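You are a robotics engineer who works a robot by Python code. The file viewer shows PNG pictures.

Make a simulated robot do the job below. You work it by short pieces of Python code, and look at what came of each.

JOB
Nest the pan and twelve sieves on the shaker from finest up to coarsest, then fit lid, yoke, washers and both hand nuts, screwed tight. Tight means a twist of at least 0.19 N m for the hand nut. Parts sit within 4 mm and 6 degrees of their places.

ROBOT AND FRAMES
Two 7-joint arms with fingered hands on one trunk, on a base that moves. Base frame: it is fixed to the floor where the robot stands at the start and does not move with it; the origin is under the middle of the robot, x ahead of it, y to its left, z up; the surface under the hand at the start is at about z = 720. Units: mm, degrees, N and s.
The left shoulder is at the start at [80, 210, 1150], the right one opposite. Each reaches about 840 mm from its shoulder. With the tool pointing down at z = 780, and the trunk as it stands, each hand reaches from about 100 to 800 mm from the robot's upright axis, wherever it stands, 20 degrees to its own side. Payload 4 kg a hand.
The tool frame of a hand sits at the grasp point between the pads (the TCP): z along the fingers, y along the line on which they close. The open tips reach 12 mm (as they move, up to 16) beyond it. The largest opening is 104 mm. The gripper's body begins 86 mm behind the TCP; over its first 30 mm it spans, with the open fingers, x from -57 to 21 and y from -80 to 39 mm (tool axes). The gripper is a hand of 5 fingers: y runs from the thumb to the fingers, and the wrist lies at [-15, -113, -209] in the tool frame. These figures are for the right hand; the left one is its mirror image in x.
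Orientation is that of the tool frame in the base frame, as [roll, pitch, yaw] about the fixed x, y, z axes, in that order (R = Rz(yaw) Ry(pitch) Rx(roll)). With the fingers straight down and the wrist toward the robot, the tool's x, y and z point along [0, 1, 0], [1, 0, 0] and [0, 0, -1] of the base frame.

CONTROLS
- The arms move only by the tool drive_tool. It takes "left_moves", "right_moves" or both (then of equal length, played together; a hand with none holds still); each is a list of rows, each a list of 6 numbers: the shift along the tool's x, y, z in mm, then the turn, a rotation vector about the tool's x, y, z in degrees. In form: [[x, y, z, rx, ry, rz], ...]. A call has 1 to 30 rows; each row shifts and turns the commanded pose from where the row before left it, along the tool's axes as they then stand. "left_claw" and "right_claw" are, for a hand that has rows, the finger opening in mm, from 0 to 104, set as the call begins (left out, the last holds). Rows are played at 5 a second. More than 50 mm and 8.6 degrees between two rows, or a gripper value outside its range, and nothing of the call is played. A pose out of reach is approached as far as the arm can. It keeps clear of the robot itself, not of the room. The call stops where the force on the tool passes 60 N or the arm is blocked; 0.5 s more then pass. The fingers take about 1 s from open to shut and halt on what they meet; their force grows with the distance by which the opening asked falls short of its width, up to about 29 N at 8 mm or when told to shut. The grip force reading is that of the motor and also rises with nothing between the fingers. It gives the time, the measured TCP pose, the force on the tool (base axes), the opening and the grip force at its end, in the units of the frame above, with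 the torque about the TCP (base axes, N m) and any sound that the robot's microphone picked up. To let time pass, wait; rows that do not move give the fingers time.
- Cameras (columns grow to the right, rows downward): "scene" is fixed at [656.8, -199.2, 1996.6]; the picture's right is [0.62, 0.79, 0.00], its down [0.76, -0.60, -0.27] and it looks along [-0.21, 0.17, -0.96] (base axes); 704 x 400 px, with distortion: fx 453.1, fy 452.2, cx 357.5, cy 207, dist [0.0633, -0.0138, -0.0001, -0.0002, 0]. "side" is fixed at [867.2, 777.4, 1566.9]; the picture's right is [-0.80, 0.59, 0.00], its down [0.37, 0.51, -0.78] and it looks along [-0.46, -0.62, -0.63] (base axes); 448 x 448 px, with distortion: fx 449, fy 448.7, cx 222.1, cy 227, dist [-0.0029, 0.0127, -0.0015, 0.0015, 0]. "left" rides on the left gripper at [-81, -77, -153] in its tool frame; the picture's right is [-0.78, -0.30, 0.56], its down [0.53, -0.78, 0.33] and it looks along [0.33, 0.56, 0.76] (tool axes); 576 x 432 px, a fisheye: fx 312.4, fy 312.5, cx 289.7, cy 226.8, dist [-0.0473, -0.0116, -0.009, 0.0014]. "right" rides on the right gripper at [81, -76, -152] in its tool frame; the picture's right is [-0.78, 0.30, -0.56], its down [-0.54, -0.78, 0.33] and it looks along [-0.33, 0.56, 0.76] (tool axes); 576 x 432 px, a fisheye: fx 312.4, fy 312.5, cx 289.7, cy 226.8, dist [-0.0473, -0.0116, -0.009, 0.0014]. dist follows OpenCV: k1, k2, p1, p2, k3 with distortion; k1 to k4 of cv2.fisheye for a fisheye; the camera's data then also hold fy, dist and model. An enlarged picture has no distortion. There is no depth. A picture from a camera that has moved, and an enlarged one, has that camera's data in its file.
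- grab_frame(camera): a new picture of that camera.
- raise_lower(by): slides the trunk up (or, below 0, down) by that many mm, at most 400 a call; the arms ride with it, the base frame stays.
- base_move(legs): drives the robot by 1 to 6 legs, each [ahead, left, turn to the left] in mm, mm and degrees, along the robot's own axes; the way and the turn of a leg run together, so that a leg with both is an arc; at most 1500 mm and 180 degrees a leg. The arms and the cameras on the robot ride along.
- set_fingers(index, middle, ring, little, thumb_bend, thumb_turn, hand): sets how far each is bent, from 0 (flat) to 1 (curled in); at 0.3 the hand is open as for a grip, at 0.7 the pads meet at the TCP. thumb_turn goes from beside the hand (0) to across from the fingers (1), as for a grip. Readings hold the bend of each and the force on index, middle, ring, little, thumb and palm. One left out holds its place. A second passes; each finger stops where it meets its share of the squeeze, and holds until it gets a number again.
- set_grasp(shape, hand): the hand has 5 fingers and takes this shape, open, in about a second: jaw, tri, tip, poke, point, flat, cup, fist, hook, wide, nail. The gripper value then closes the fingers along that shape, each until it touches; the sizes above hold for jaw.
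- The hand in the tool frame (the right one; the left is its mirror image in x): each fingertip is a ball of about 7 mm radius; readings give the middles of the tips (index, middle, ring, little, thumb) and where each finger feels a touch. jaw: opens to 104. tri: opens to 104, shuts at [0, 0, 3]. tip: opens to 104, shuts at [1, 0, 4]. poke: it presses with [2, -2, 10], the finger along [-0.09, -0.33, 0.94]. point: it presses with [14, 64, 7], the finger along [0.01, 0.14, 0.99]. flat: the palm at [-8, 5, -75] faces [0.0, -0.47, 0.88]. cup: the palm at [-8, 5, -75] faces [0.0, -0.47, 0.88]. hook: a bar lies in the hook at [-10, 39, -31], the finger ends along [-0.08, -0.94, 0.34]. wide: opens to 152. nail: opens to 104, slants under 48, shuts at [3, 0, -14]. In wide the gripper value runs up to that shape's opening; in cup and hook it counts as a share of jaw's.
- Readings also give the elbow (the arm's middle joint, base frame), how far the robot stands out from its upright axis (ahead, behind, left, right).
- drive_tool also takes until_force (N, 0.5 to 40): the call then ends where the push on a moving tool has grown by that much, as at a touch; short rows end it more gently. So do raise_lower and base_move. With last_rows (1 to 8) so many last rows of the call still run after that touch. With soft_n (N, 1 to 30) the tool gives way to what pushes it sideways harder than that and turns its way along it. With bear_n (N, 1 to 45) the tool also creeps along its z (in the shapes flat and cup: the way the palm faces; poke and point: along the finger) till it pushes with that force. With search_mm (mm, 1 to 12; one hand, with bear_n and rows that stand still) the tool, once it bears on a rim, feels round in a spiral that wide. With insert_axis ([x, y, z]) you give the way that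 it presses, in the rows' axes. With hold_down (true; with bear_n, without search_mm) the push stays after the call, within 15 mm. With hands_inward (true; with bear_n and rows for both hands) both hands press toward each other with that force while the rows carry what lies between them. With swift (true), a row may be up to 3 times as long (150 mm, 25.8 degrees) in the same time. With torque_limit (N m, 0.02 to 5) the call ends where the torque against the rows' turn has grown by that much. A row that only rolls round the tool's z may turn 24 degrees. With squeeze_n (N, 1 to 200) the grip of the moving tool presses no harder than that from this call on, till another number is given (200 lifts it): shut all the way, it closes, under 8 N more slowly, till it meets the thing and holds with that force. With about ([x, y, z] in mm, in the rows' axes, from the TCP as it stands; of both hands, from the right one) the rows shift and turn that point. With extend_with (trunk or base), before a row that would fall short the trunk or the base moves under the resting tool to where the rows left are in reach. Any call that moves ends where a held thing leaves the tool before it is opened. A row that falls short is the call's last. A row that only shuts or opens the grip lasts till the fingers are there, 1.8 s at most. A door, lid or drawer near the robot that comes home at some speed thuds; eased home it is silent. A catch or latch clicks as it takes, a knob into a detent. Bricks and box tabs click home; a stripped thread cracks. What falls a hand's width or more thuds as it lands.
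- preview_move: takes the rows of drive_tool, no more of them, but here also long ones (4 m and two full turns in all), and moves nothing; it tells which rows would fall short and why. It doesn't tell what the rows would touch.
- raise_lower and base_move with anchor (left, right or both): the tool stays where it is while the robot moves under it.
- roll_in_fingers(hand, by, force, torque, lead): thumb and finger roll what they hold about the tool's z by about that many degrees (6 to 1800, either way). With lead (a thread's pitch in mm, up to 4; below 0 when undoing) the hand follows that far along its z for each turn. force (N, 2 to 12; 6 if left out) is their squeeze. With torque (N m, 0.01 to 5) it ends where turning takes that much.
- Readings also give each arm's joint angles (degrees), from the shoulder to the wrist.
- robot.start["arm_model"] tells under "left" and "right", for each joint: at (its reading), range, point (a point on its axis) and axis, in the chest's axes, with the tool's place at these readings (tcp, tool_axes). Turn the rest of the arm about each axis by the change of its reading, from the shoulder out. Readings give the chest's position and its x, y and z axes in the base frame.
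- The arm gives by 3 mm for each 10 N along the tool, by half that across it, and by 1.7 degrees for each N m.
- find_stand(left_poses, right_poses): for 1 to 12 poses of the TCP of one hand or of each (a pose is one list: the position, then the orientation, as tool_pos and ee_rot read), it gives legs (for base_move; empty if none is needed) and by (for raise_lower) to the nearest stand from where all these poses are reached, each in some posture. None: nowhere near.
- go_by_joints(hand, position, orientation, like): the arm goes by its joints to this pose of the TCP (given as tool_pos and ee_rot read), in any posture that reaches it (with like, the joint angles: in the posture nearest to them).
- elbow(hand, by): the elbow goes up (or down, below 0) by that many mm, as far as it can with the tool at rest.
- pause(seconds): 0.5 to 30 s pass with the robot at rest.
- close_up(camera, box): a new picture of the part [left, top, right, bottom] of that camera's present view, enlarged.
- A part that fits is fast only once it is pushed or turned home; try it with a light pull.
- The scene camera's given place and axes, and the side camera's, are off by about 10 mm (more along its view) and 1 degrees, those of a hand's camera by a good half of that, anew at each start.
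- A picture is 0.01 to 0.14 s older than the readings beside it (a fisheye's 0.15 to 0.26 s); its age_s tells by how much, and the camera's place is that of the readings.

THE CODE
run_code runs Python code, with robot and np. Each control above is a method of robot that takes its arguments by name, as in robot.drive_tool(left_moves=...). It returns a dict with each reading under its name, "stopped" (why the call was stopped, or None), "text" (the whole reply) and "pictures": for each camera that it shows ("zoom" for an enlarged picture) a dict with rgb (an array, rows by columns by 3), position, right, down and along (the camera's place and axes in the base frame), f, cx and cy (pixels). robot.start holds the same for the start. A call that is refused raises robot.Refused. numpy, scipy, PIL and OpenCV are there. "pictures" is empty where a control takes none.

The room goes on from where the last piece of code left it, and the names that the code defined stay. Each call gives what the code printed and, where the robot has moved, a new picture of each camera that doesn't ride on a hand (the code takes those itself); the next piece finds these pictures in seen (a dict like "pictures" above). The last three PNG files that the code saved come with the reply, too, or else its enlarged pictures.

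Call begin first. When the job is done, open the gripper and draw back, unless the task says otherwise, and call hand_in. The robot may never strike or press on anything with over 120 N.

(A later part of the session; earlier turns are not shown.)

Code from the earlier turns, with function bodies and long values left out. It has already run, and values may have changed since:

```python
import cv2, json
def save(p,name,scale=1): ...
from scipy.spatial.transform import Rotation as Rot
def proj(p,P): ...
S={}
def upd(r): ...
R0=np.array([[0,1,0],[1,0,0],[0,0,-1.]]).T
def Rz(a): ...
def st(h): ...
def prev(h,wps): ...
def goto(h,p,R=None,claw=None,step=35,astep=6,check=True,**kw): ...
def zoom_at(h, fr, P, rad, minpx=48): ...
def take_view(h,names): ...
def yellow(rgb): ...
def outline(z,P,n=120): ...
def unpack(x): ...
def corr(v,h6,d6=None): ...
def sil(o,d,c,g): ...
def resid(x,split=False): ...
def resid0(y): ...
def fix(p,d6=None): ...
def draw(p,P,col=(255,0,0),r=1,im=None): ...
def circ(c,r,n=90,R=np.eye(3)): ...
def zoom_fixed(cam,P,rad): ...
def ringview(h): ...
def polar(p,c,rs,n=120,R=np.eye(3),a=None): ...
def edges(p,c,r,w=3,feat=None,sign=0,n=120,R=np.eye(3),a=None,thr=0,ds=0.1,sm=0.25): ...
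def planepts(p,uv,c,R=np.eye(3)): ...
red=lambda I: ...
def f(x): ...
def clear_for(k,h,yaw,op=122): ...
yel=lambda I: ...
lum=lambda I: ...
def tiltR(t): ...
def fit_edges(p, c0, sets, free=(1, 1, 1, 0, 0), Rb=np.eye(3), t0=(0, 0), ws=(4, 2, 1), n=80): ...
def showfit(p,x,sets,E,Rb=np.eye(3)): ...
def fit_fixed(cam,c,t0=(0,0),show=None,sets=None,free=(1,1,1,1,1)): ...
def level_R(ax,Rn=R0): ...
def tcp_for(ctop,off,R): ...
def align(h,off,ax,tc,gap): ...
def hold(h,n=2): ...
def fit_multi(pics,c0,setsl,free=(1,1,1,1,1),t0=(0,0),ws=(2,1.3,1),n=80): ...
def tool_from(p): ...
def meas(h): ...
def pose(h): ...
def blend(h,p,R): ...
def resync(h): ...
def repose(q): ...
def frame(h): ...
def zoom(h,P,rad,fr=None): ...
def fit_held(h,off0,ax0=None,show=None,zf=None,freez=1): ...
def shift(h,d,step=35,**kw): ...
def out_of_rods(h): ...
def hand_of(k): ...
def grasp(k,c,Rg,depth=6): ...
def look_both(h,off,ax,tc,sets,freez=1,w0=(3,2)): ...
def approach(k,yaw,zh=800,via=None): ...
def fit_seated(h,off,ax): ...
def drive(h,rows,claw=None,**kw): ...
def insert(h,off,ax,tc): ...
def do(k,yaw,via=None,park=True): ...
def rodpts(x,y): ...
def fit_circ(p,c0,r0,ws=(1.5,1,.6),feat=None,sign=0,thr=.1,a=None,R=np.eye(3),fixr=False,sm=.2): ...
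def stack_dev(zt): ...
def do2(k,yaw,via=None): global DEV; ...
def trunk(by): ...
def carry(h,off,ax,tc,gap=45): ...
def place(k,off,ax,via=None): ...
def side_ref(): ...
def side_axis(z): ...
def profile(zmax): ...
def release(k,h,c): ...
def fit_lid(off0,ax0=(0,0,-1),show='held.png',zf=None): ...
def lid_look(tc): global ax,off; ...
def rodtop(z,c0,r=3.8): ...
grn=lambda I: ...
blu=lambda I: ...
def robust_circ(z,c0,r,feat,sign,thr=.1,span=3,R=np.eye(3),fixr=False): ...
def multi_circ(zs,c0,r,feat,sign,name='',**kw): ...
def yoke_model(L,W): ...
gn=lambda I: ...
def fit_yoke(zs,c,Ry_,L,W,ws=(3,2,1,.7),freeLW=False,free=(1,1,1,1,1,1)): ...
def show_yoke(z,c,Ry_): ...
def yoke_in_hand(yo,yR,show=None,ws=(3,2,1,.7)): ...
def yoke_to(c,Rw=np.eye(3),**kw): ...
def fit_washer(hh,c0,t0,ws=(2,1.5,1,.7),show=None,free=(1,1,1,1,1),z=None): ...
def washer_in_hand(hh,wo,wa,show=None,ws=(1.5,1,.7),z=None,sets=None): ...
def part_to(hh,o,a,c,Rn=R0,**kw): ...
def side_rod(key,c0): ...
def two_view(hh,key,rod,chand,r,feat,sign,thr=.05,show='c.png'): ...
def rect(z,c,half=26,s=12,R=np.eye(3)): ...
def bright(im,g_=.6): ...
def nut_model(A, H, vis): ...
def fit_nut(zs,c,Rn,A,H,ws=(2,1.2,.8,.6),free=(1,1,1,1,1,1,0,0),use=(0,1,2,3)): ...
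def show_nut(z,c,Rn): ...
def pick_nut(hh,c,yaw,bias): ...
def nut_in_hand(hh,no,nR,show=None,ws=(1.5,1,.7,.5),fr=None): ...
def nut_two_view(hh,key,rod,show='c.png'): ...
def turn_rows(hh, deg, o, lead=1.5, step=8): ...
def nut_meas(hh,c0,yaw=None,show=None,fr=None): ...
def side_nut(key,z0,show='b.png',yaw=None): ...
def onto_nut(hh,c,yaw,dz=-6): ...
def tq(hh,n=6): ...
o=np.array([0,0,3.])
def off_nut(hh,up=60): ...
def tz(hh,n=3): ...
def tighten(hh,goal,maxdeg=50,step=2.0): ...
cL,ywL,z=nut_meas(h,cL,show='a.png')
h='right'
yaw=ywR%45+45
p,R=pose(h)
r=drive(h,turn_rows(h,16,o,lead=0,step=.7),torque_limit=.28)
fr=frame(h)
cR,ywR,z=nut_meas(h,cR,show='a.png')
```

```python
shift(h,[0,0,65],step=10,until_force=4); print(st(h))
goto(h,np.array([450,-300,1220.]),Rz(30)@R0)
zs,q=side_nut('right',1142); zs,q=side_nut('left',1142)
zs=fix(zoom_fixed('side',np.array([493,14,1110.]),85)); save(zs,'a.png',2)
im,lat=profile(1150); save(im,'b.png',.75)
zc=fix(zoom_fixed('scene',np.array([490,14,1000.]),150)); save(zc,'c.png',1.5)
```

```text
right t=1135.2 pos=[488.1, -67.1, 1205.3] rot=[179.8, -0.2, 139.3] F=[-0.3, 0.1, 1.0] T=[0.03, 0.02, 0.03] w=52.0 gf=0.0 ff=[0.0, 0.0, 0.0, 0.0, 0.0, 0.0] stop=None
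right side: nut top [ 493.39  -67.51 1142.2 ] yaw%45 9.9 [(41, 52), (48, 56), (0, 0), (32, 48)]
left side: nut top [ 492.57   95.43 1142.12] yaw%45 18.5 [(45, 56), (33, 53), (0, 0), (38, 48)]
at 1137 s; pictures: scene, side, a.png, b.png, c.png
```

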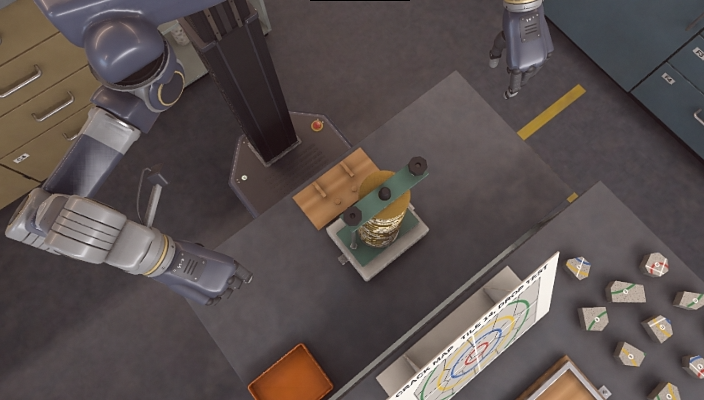

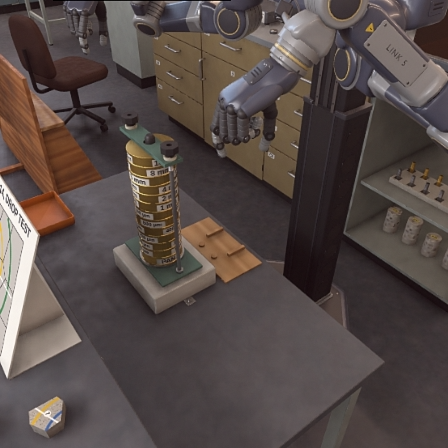

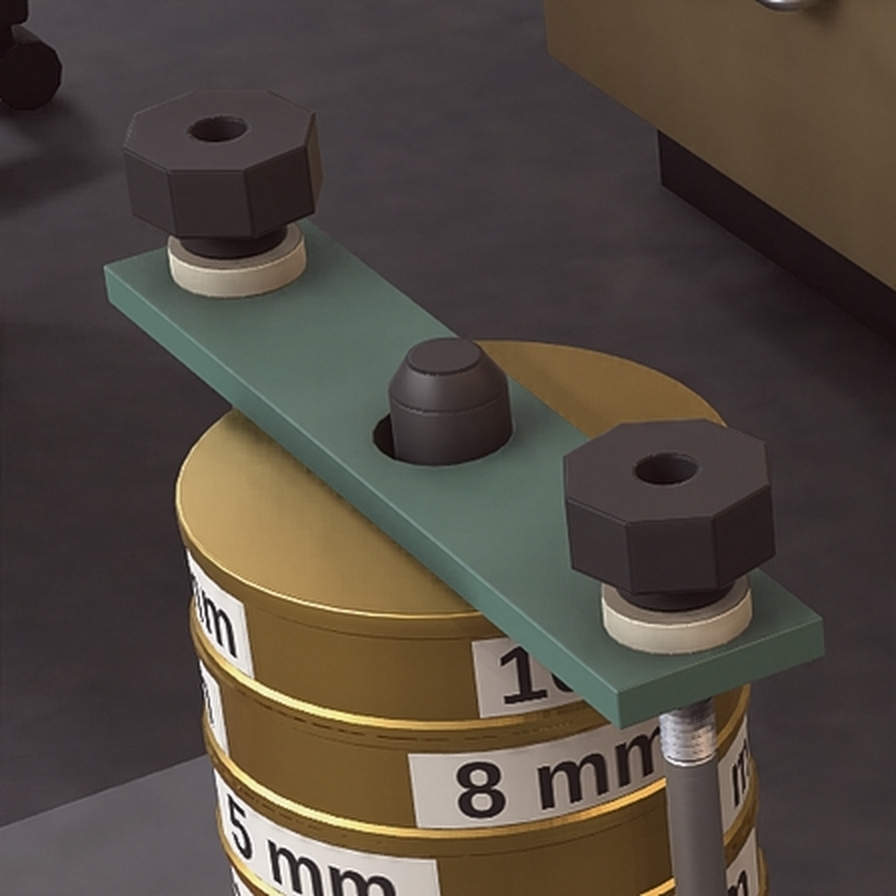

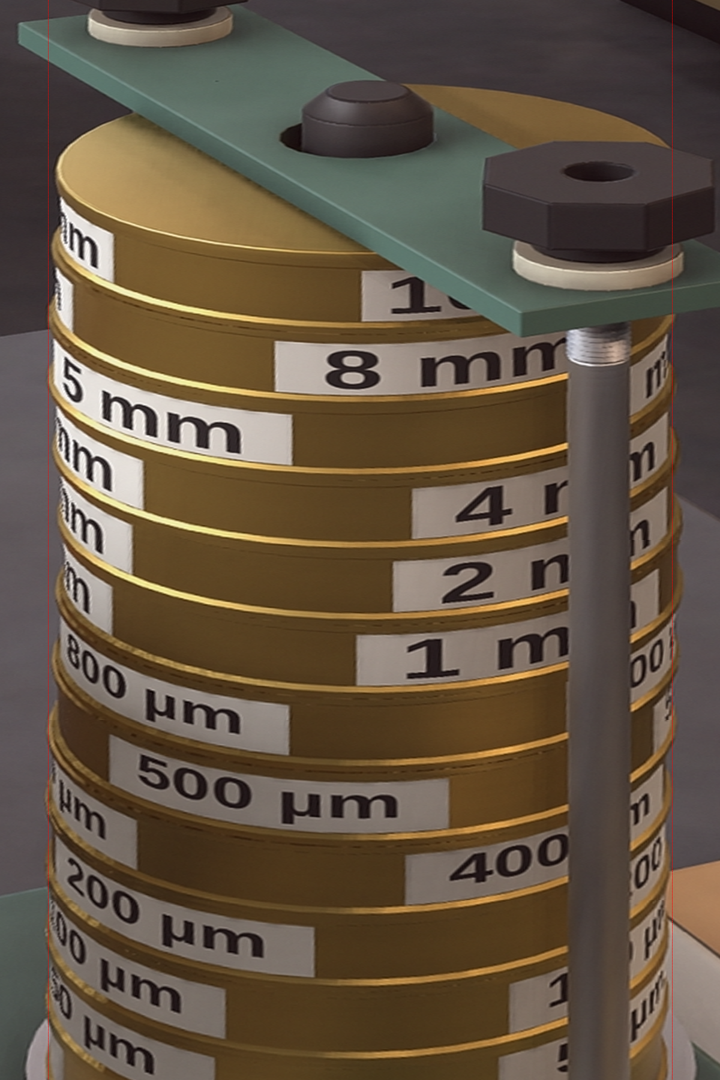

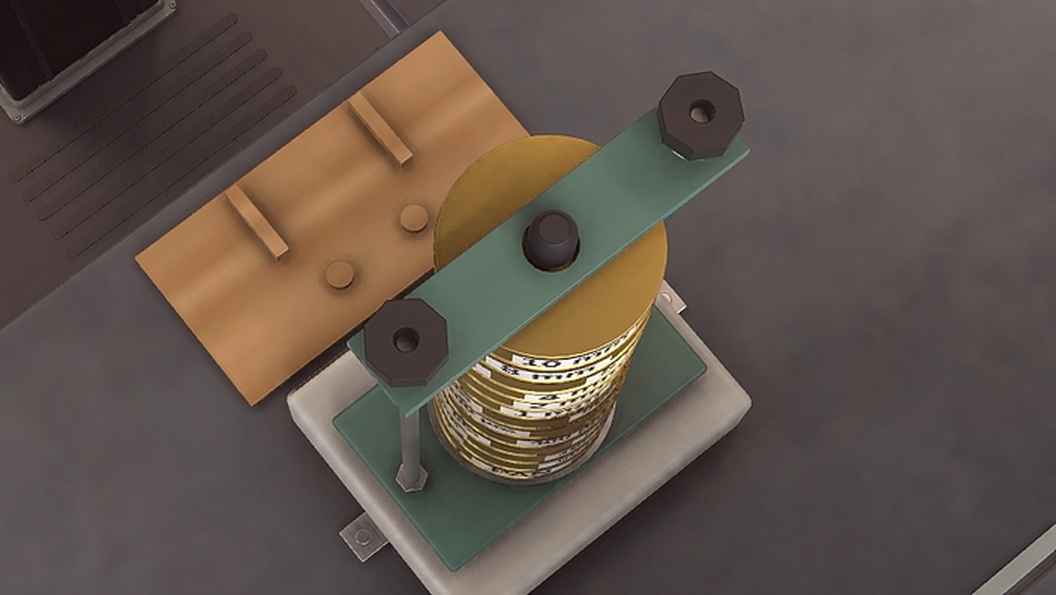

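```python
h='right'
az=62; d=np.array([np.cos(np.radians(az)),np.sin(np.radians(az)),0]); ax=np.cross(d,[0,0,1])
Rv=Rot.from_rotvec(ax*20,degrees=True).as_matrix()@Rz(az+12)@R0
cam=np.array([340,-330,1122.]); tcp=cam-Rv@np.array([81,-76,-152.]); print(tcp,Rv.T@d)
t=prev(h,[(tcp,Rv)]); print(t)
if t.startswith('every row'):
    goto(h,tcp,Rv,step=25); hold(h,3); fr=frame(h)
    save(fr,'a.png',1.2)
    save(bright(zoom(h,[491,-66,1122],32,fr)) if False else zoom(h,[491,-66,1122],32,fr),'b.png',1.4)
    save(zoom(h,[491,50,1118],62,fr),'c.png',1.6)
```

```text
[ 460.64 -238.22 1010.35] [-0.2   0.92  0.34]
every row is in reach
right fingertips at the last pose, as now bent (base frame): [[469.0, -208.0, 1017.0], [460.0, -258.0, 1054.0], [473.0, -269.0, 1060.0], [482.0, -275.0, 1067.0], [453.0, -269.0, 995.0]]
at 1140 s; pictures: scene, side, a.png, b.png, c.png
```

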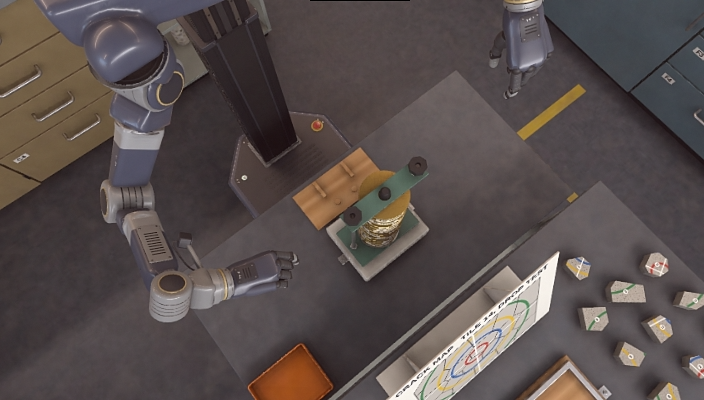

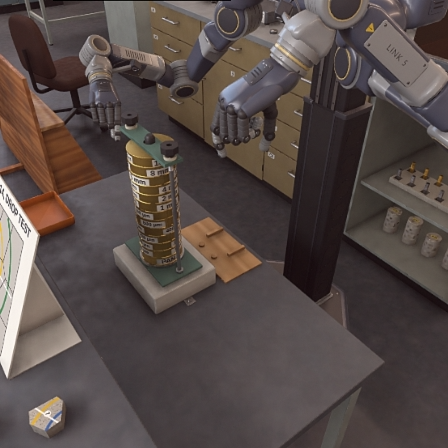

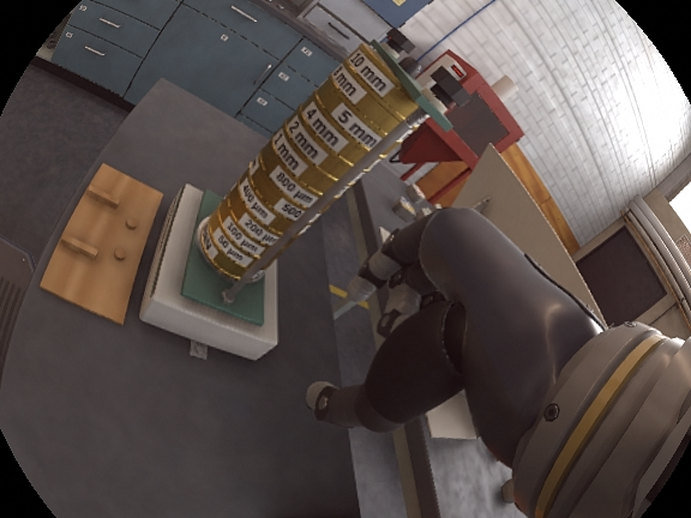

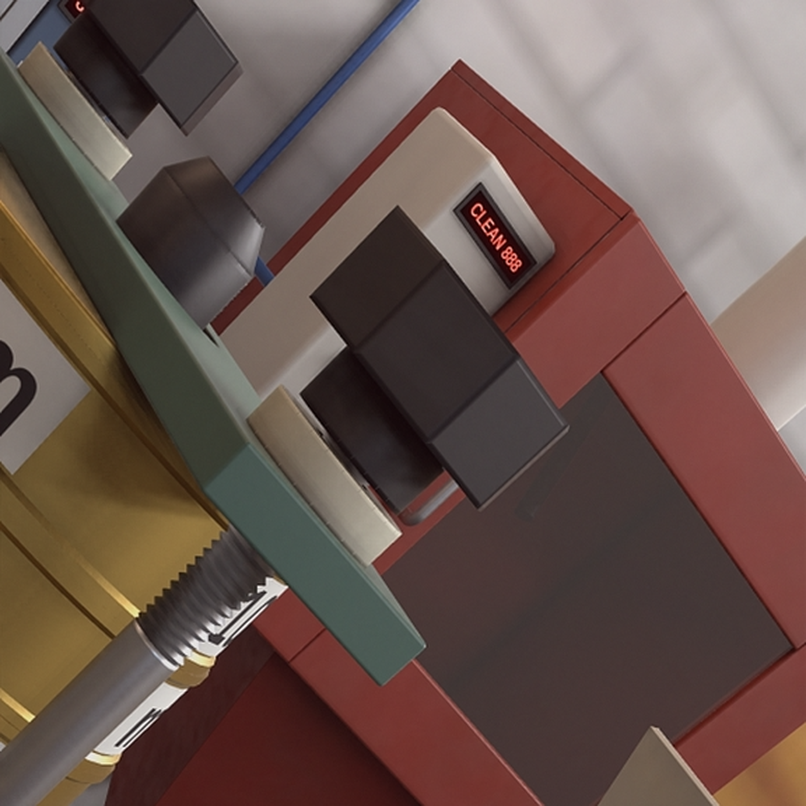

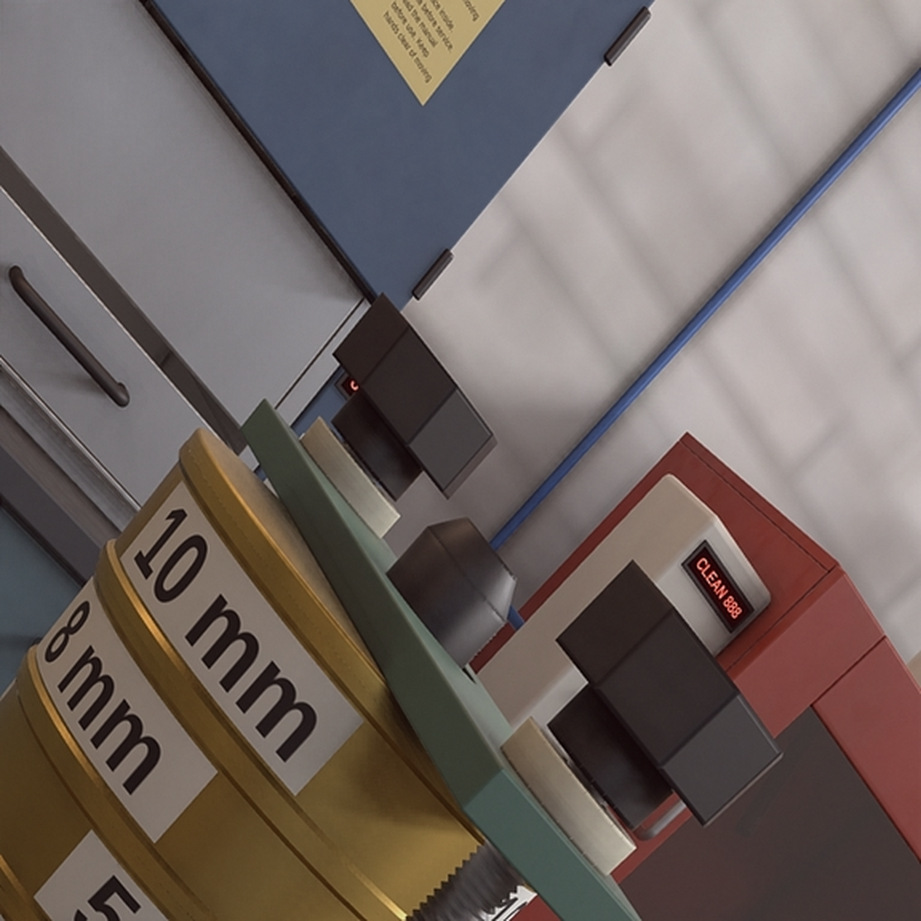

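```python
def rect(z,c,half=20,zlo=-14,zhi=28,res=.05):
    d=np.array(c[:2])-z['position'][:2]; d/=np.linalg.norm(d); lat=np.array([d[1],-d[0]])
    ss=np.arange(-half,half,res); zz=np.arange(zhi,zlo,-res)
    P=np.array([np.c_[np.array(c[:2])+ss[:,None]*lat,np.full(len(ss),c[2]+q)] for q in zz])
    uv=proj(z,P.reshape(-1,3)).reshape(len(zz),len(ss),2).astype(np.float32)
    im=cv2.remap(z['rgb'],uv[...,0],uv[...,1],cv2.INTER_CUBIC)
    return (255*(im/255.)**.65).astype(np.uint8)
shift(h,[0,0,-2.5]); hold(h,3); fr=frame(h); print(fr['position'])
z=zoom(h,[491,-66,1125],30,fr); save(rect(z,[491,-66,1119.5],24),'a.png')
z=zoom(h,[491,98,1125],34,fr); save(rect(z,[491,98,1119.5],24),'b.png')
```

```text
[ 332.55 -339.68 1127.47]
at 1141 s; pictures: scene, side, a.png, b.png
```

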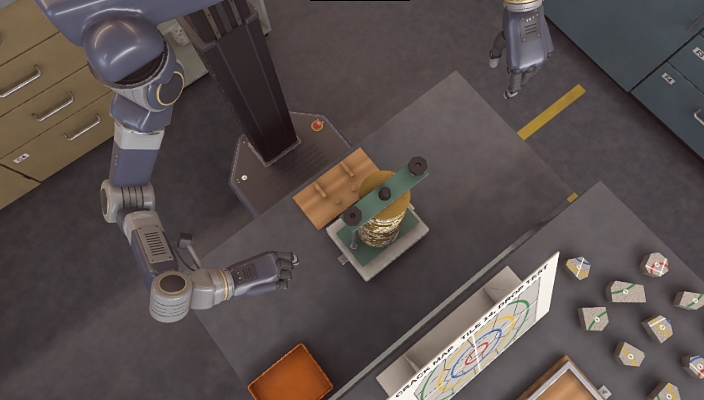

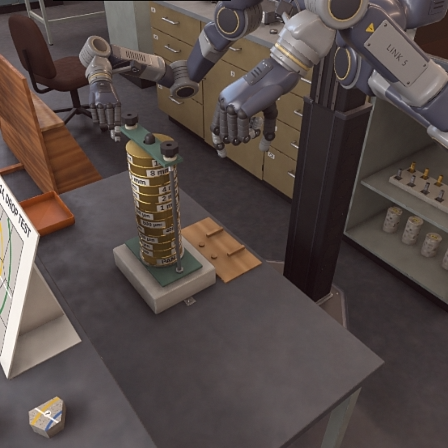

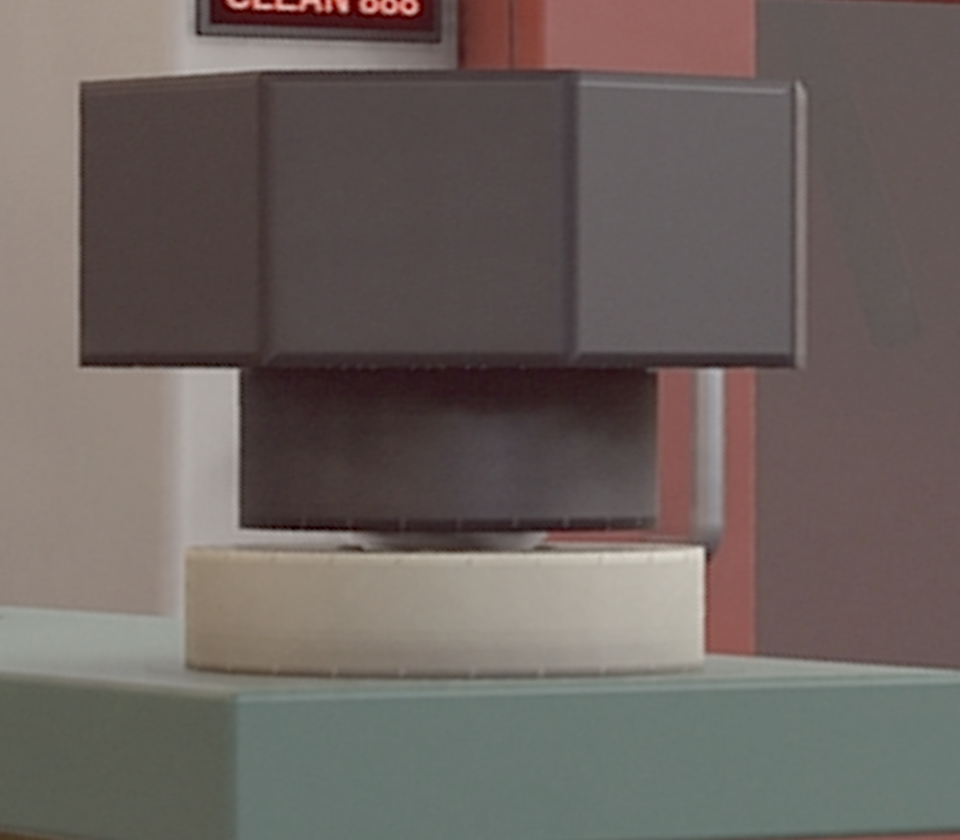

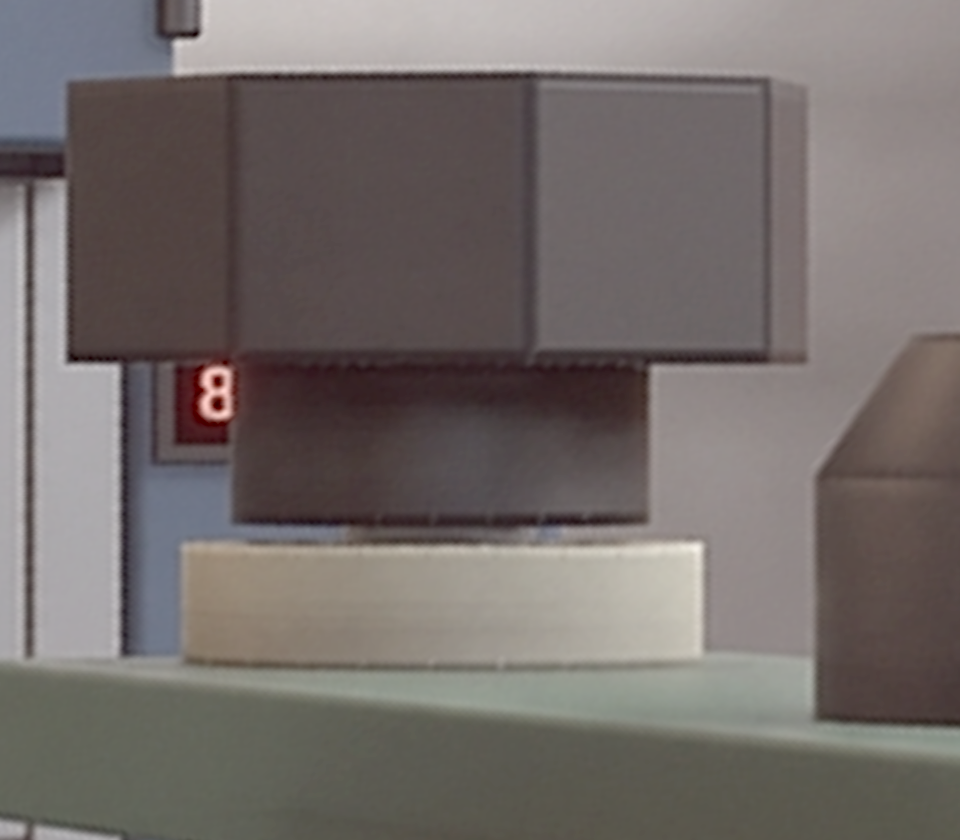

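```python
h='right'
goto(h,np.array([420,-330,1100.]),Rz(20)@R0,claw=80)
h='left'
goto(h,np.array([420,330,1120.]),R0,claw=80)
upd(robot.pause(seconds=3))
print(st('left')); print(st('right'))
a=robot.grab_frame(camera='scene')['pictures']['scene']['rgb']; b=robot.start['pictures']['scene']['rgb']
save(np.vstack([b,a]),'a.png',1.3)
a=robot.grab_frame(camera='side')['pictures']['side']['rgb']; b=robot.start['pictures']['side']['rgb']
save(np.hstack([b,a]),'b.png',1.3)
zs,q=side_nut('right',1142); zs,q=side_nut('left',1142)
save(fix(zoom_fixed('side',np.array([492,14,960.]),210)),'c.png',2)
```

```text
left t=1148.0 pos=[420.0, 329.3, 1122.1] rot=[-180.0, 0.3, 89.7] F=[-1.7, -1.0, -0.1] T=[0.02, 0.03, 0.0] w=81.8 gf=0.0 ff=[0.0, 0.1, 0.1, 0.0, 0.0, 0.1] stop=None
right t=1148.0 pos=[420.7, -330.2, 1101.3] rot=[-179.7, -0.2, 109.6] F=[-1.0, 0.1, 0.3] T=[0.03, -0.02, -0.03] w=76.8 gf=0.0 ff=[0.0, 0.1, 0.0, 0.0, 0.0, 0.1] stop=None
right side: nut top [ 493.39  -67.51 1142.18] yaw%45 9.4 [(37, 42), (41, 56), (0, 0), (31, 48)]
left side: nut top [ 492.57   95.43 1142.13] yaw%45 18.7 [(44, 55), (35, 54), (0, 0), (37, 48)]
at 1148 s; pictures: scene, side, a.png, b.png, c.png
```

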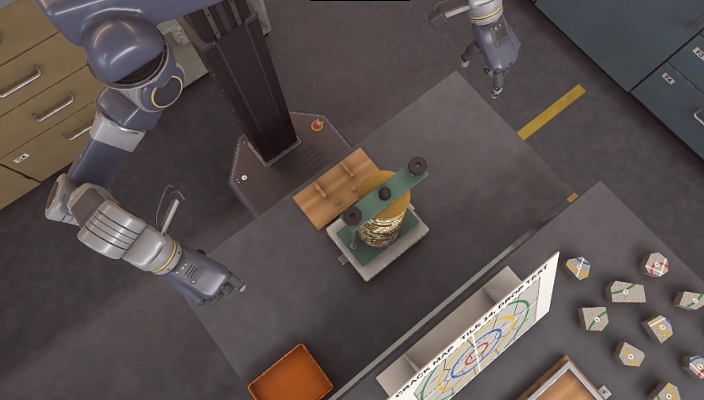

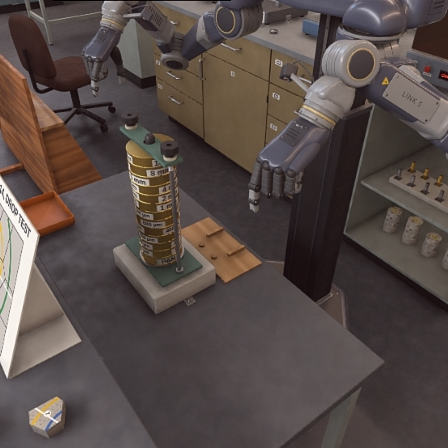

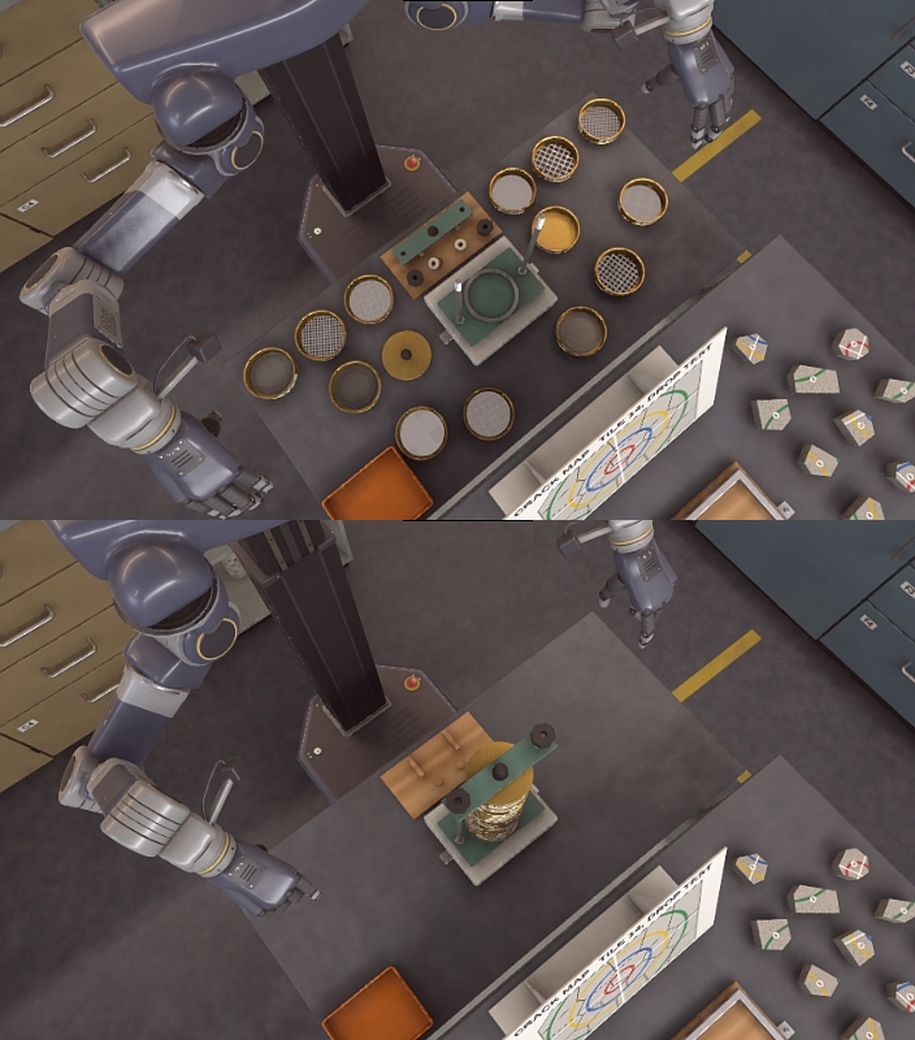

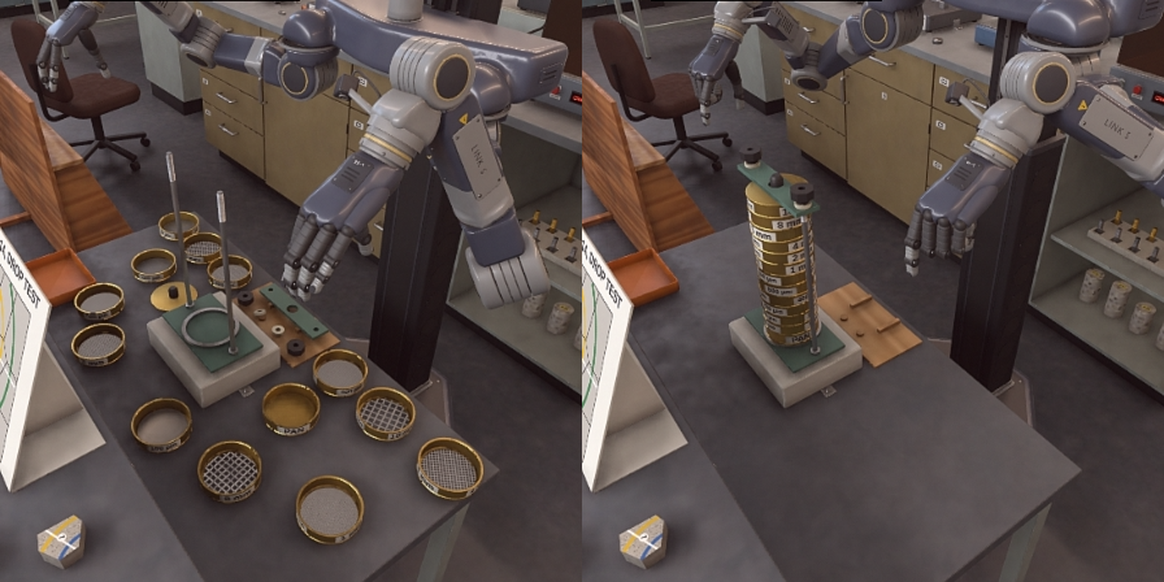

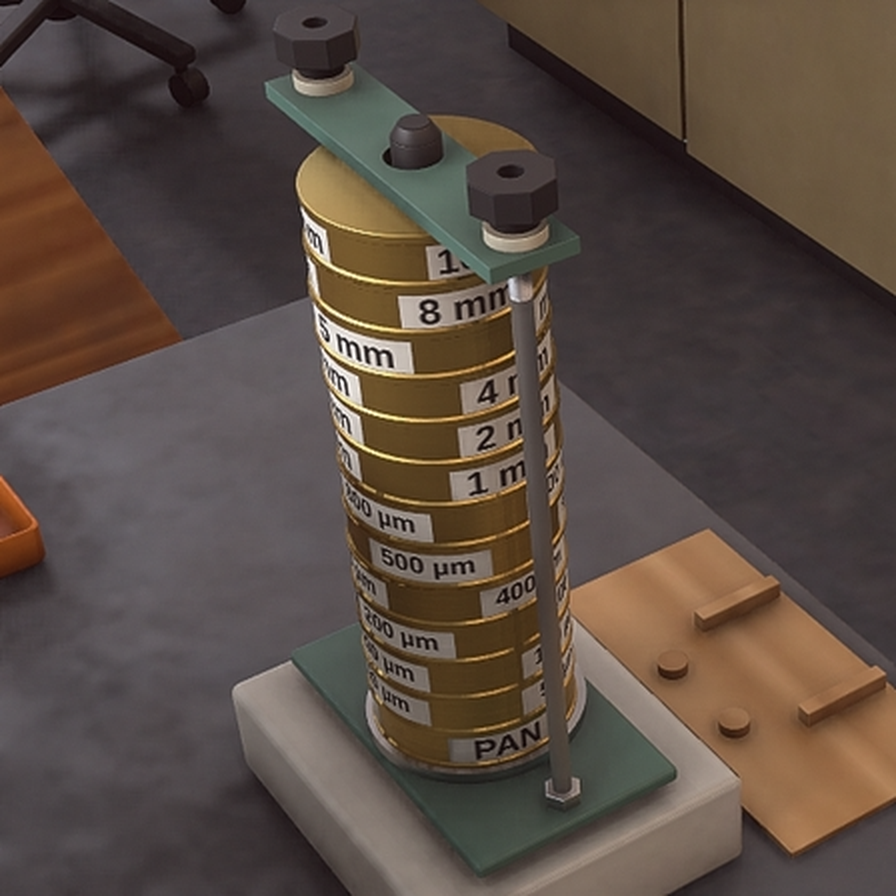

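Request:
hand_in()

```text
Handed in.
```

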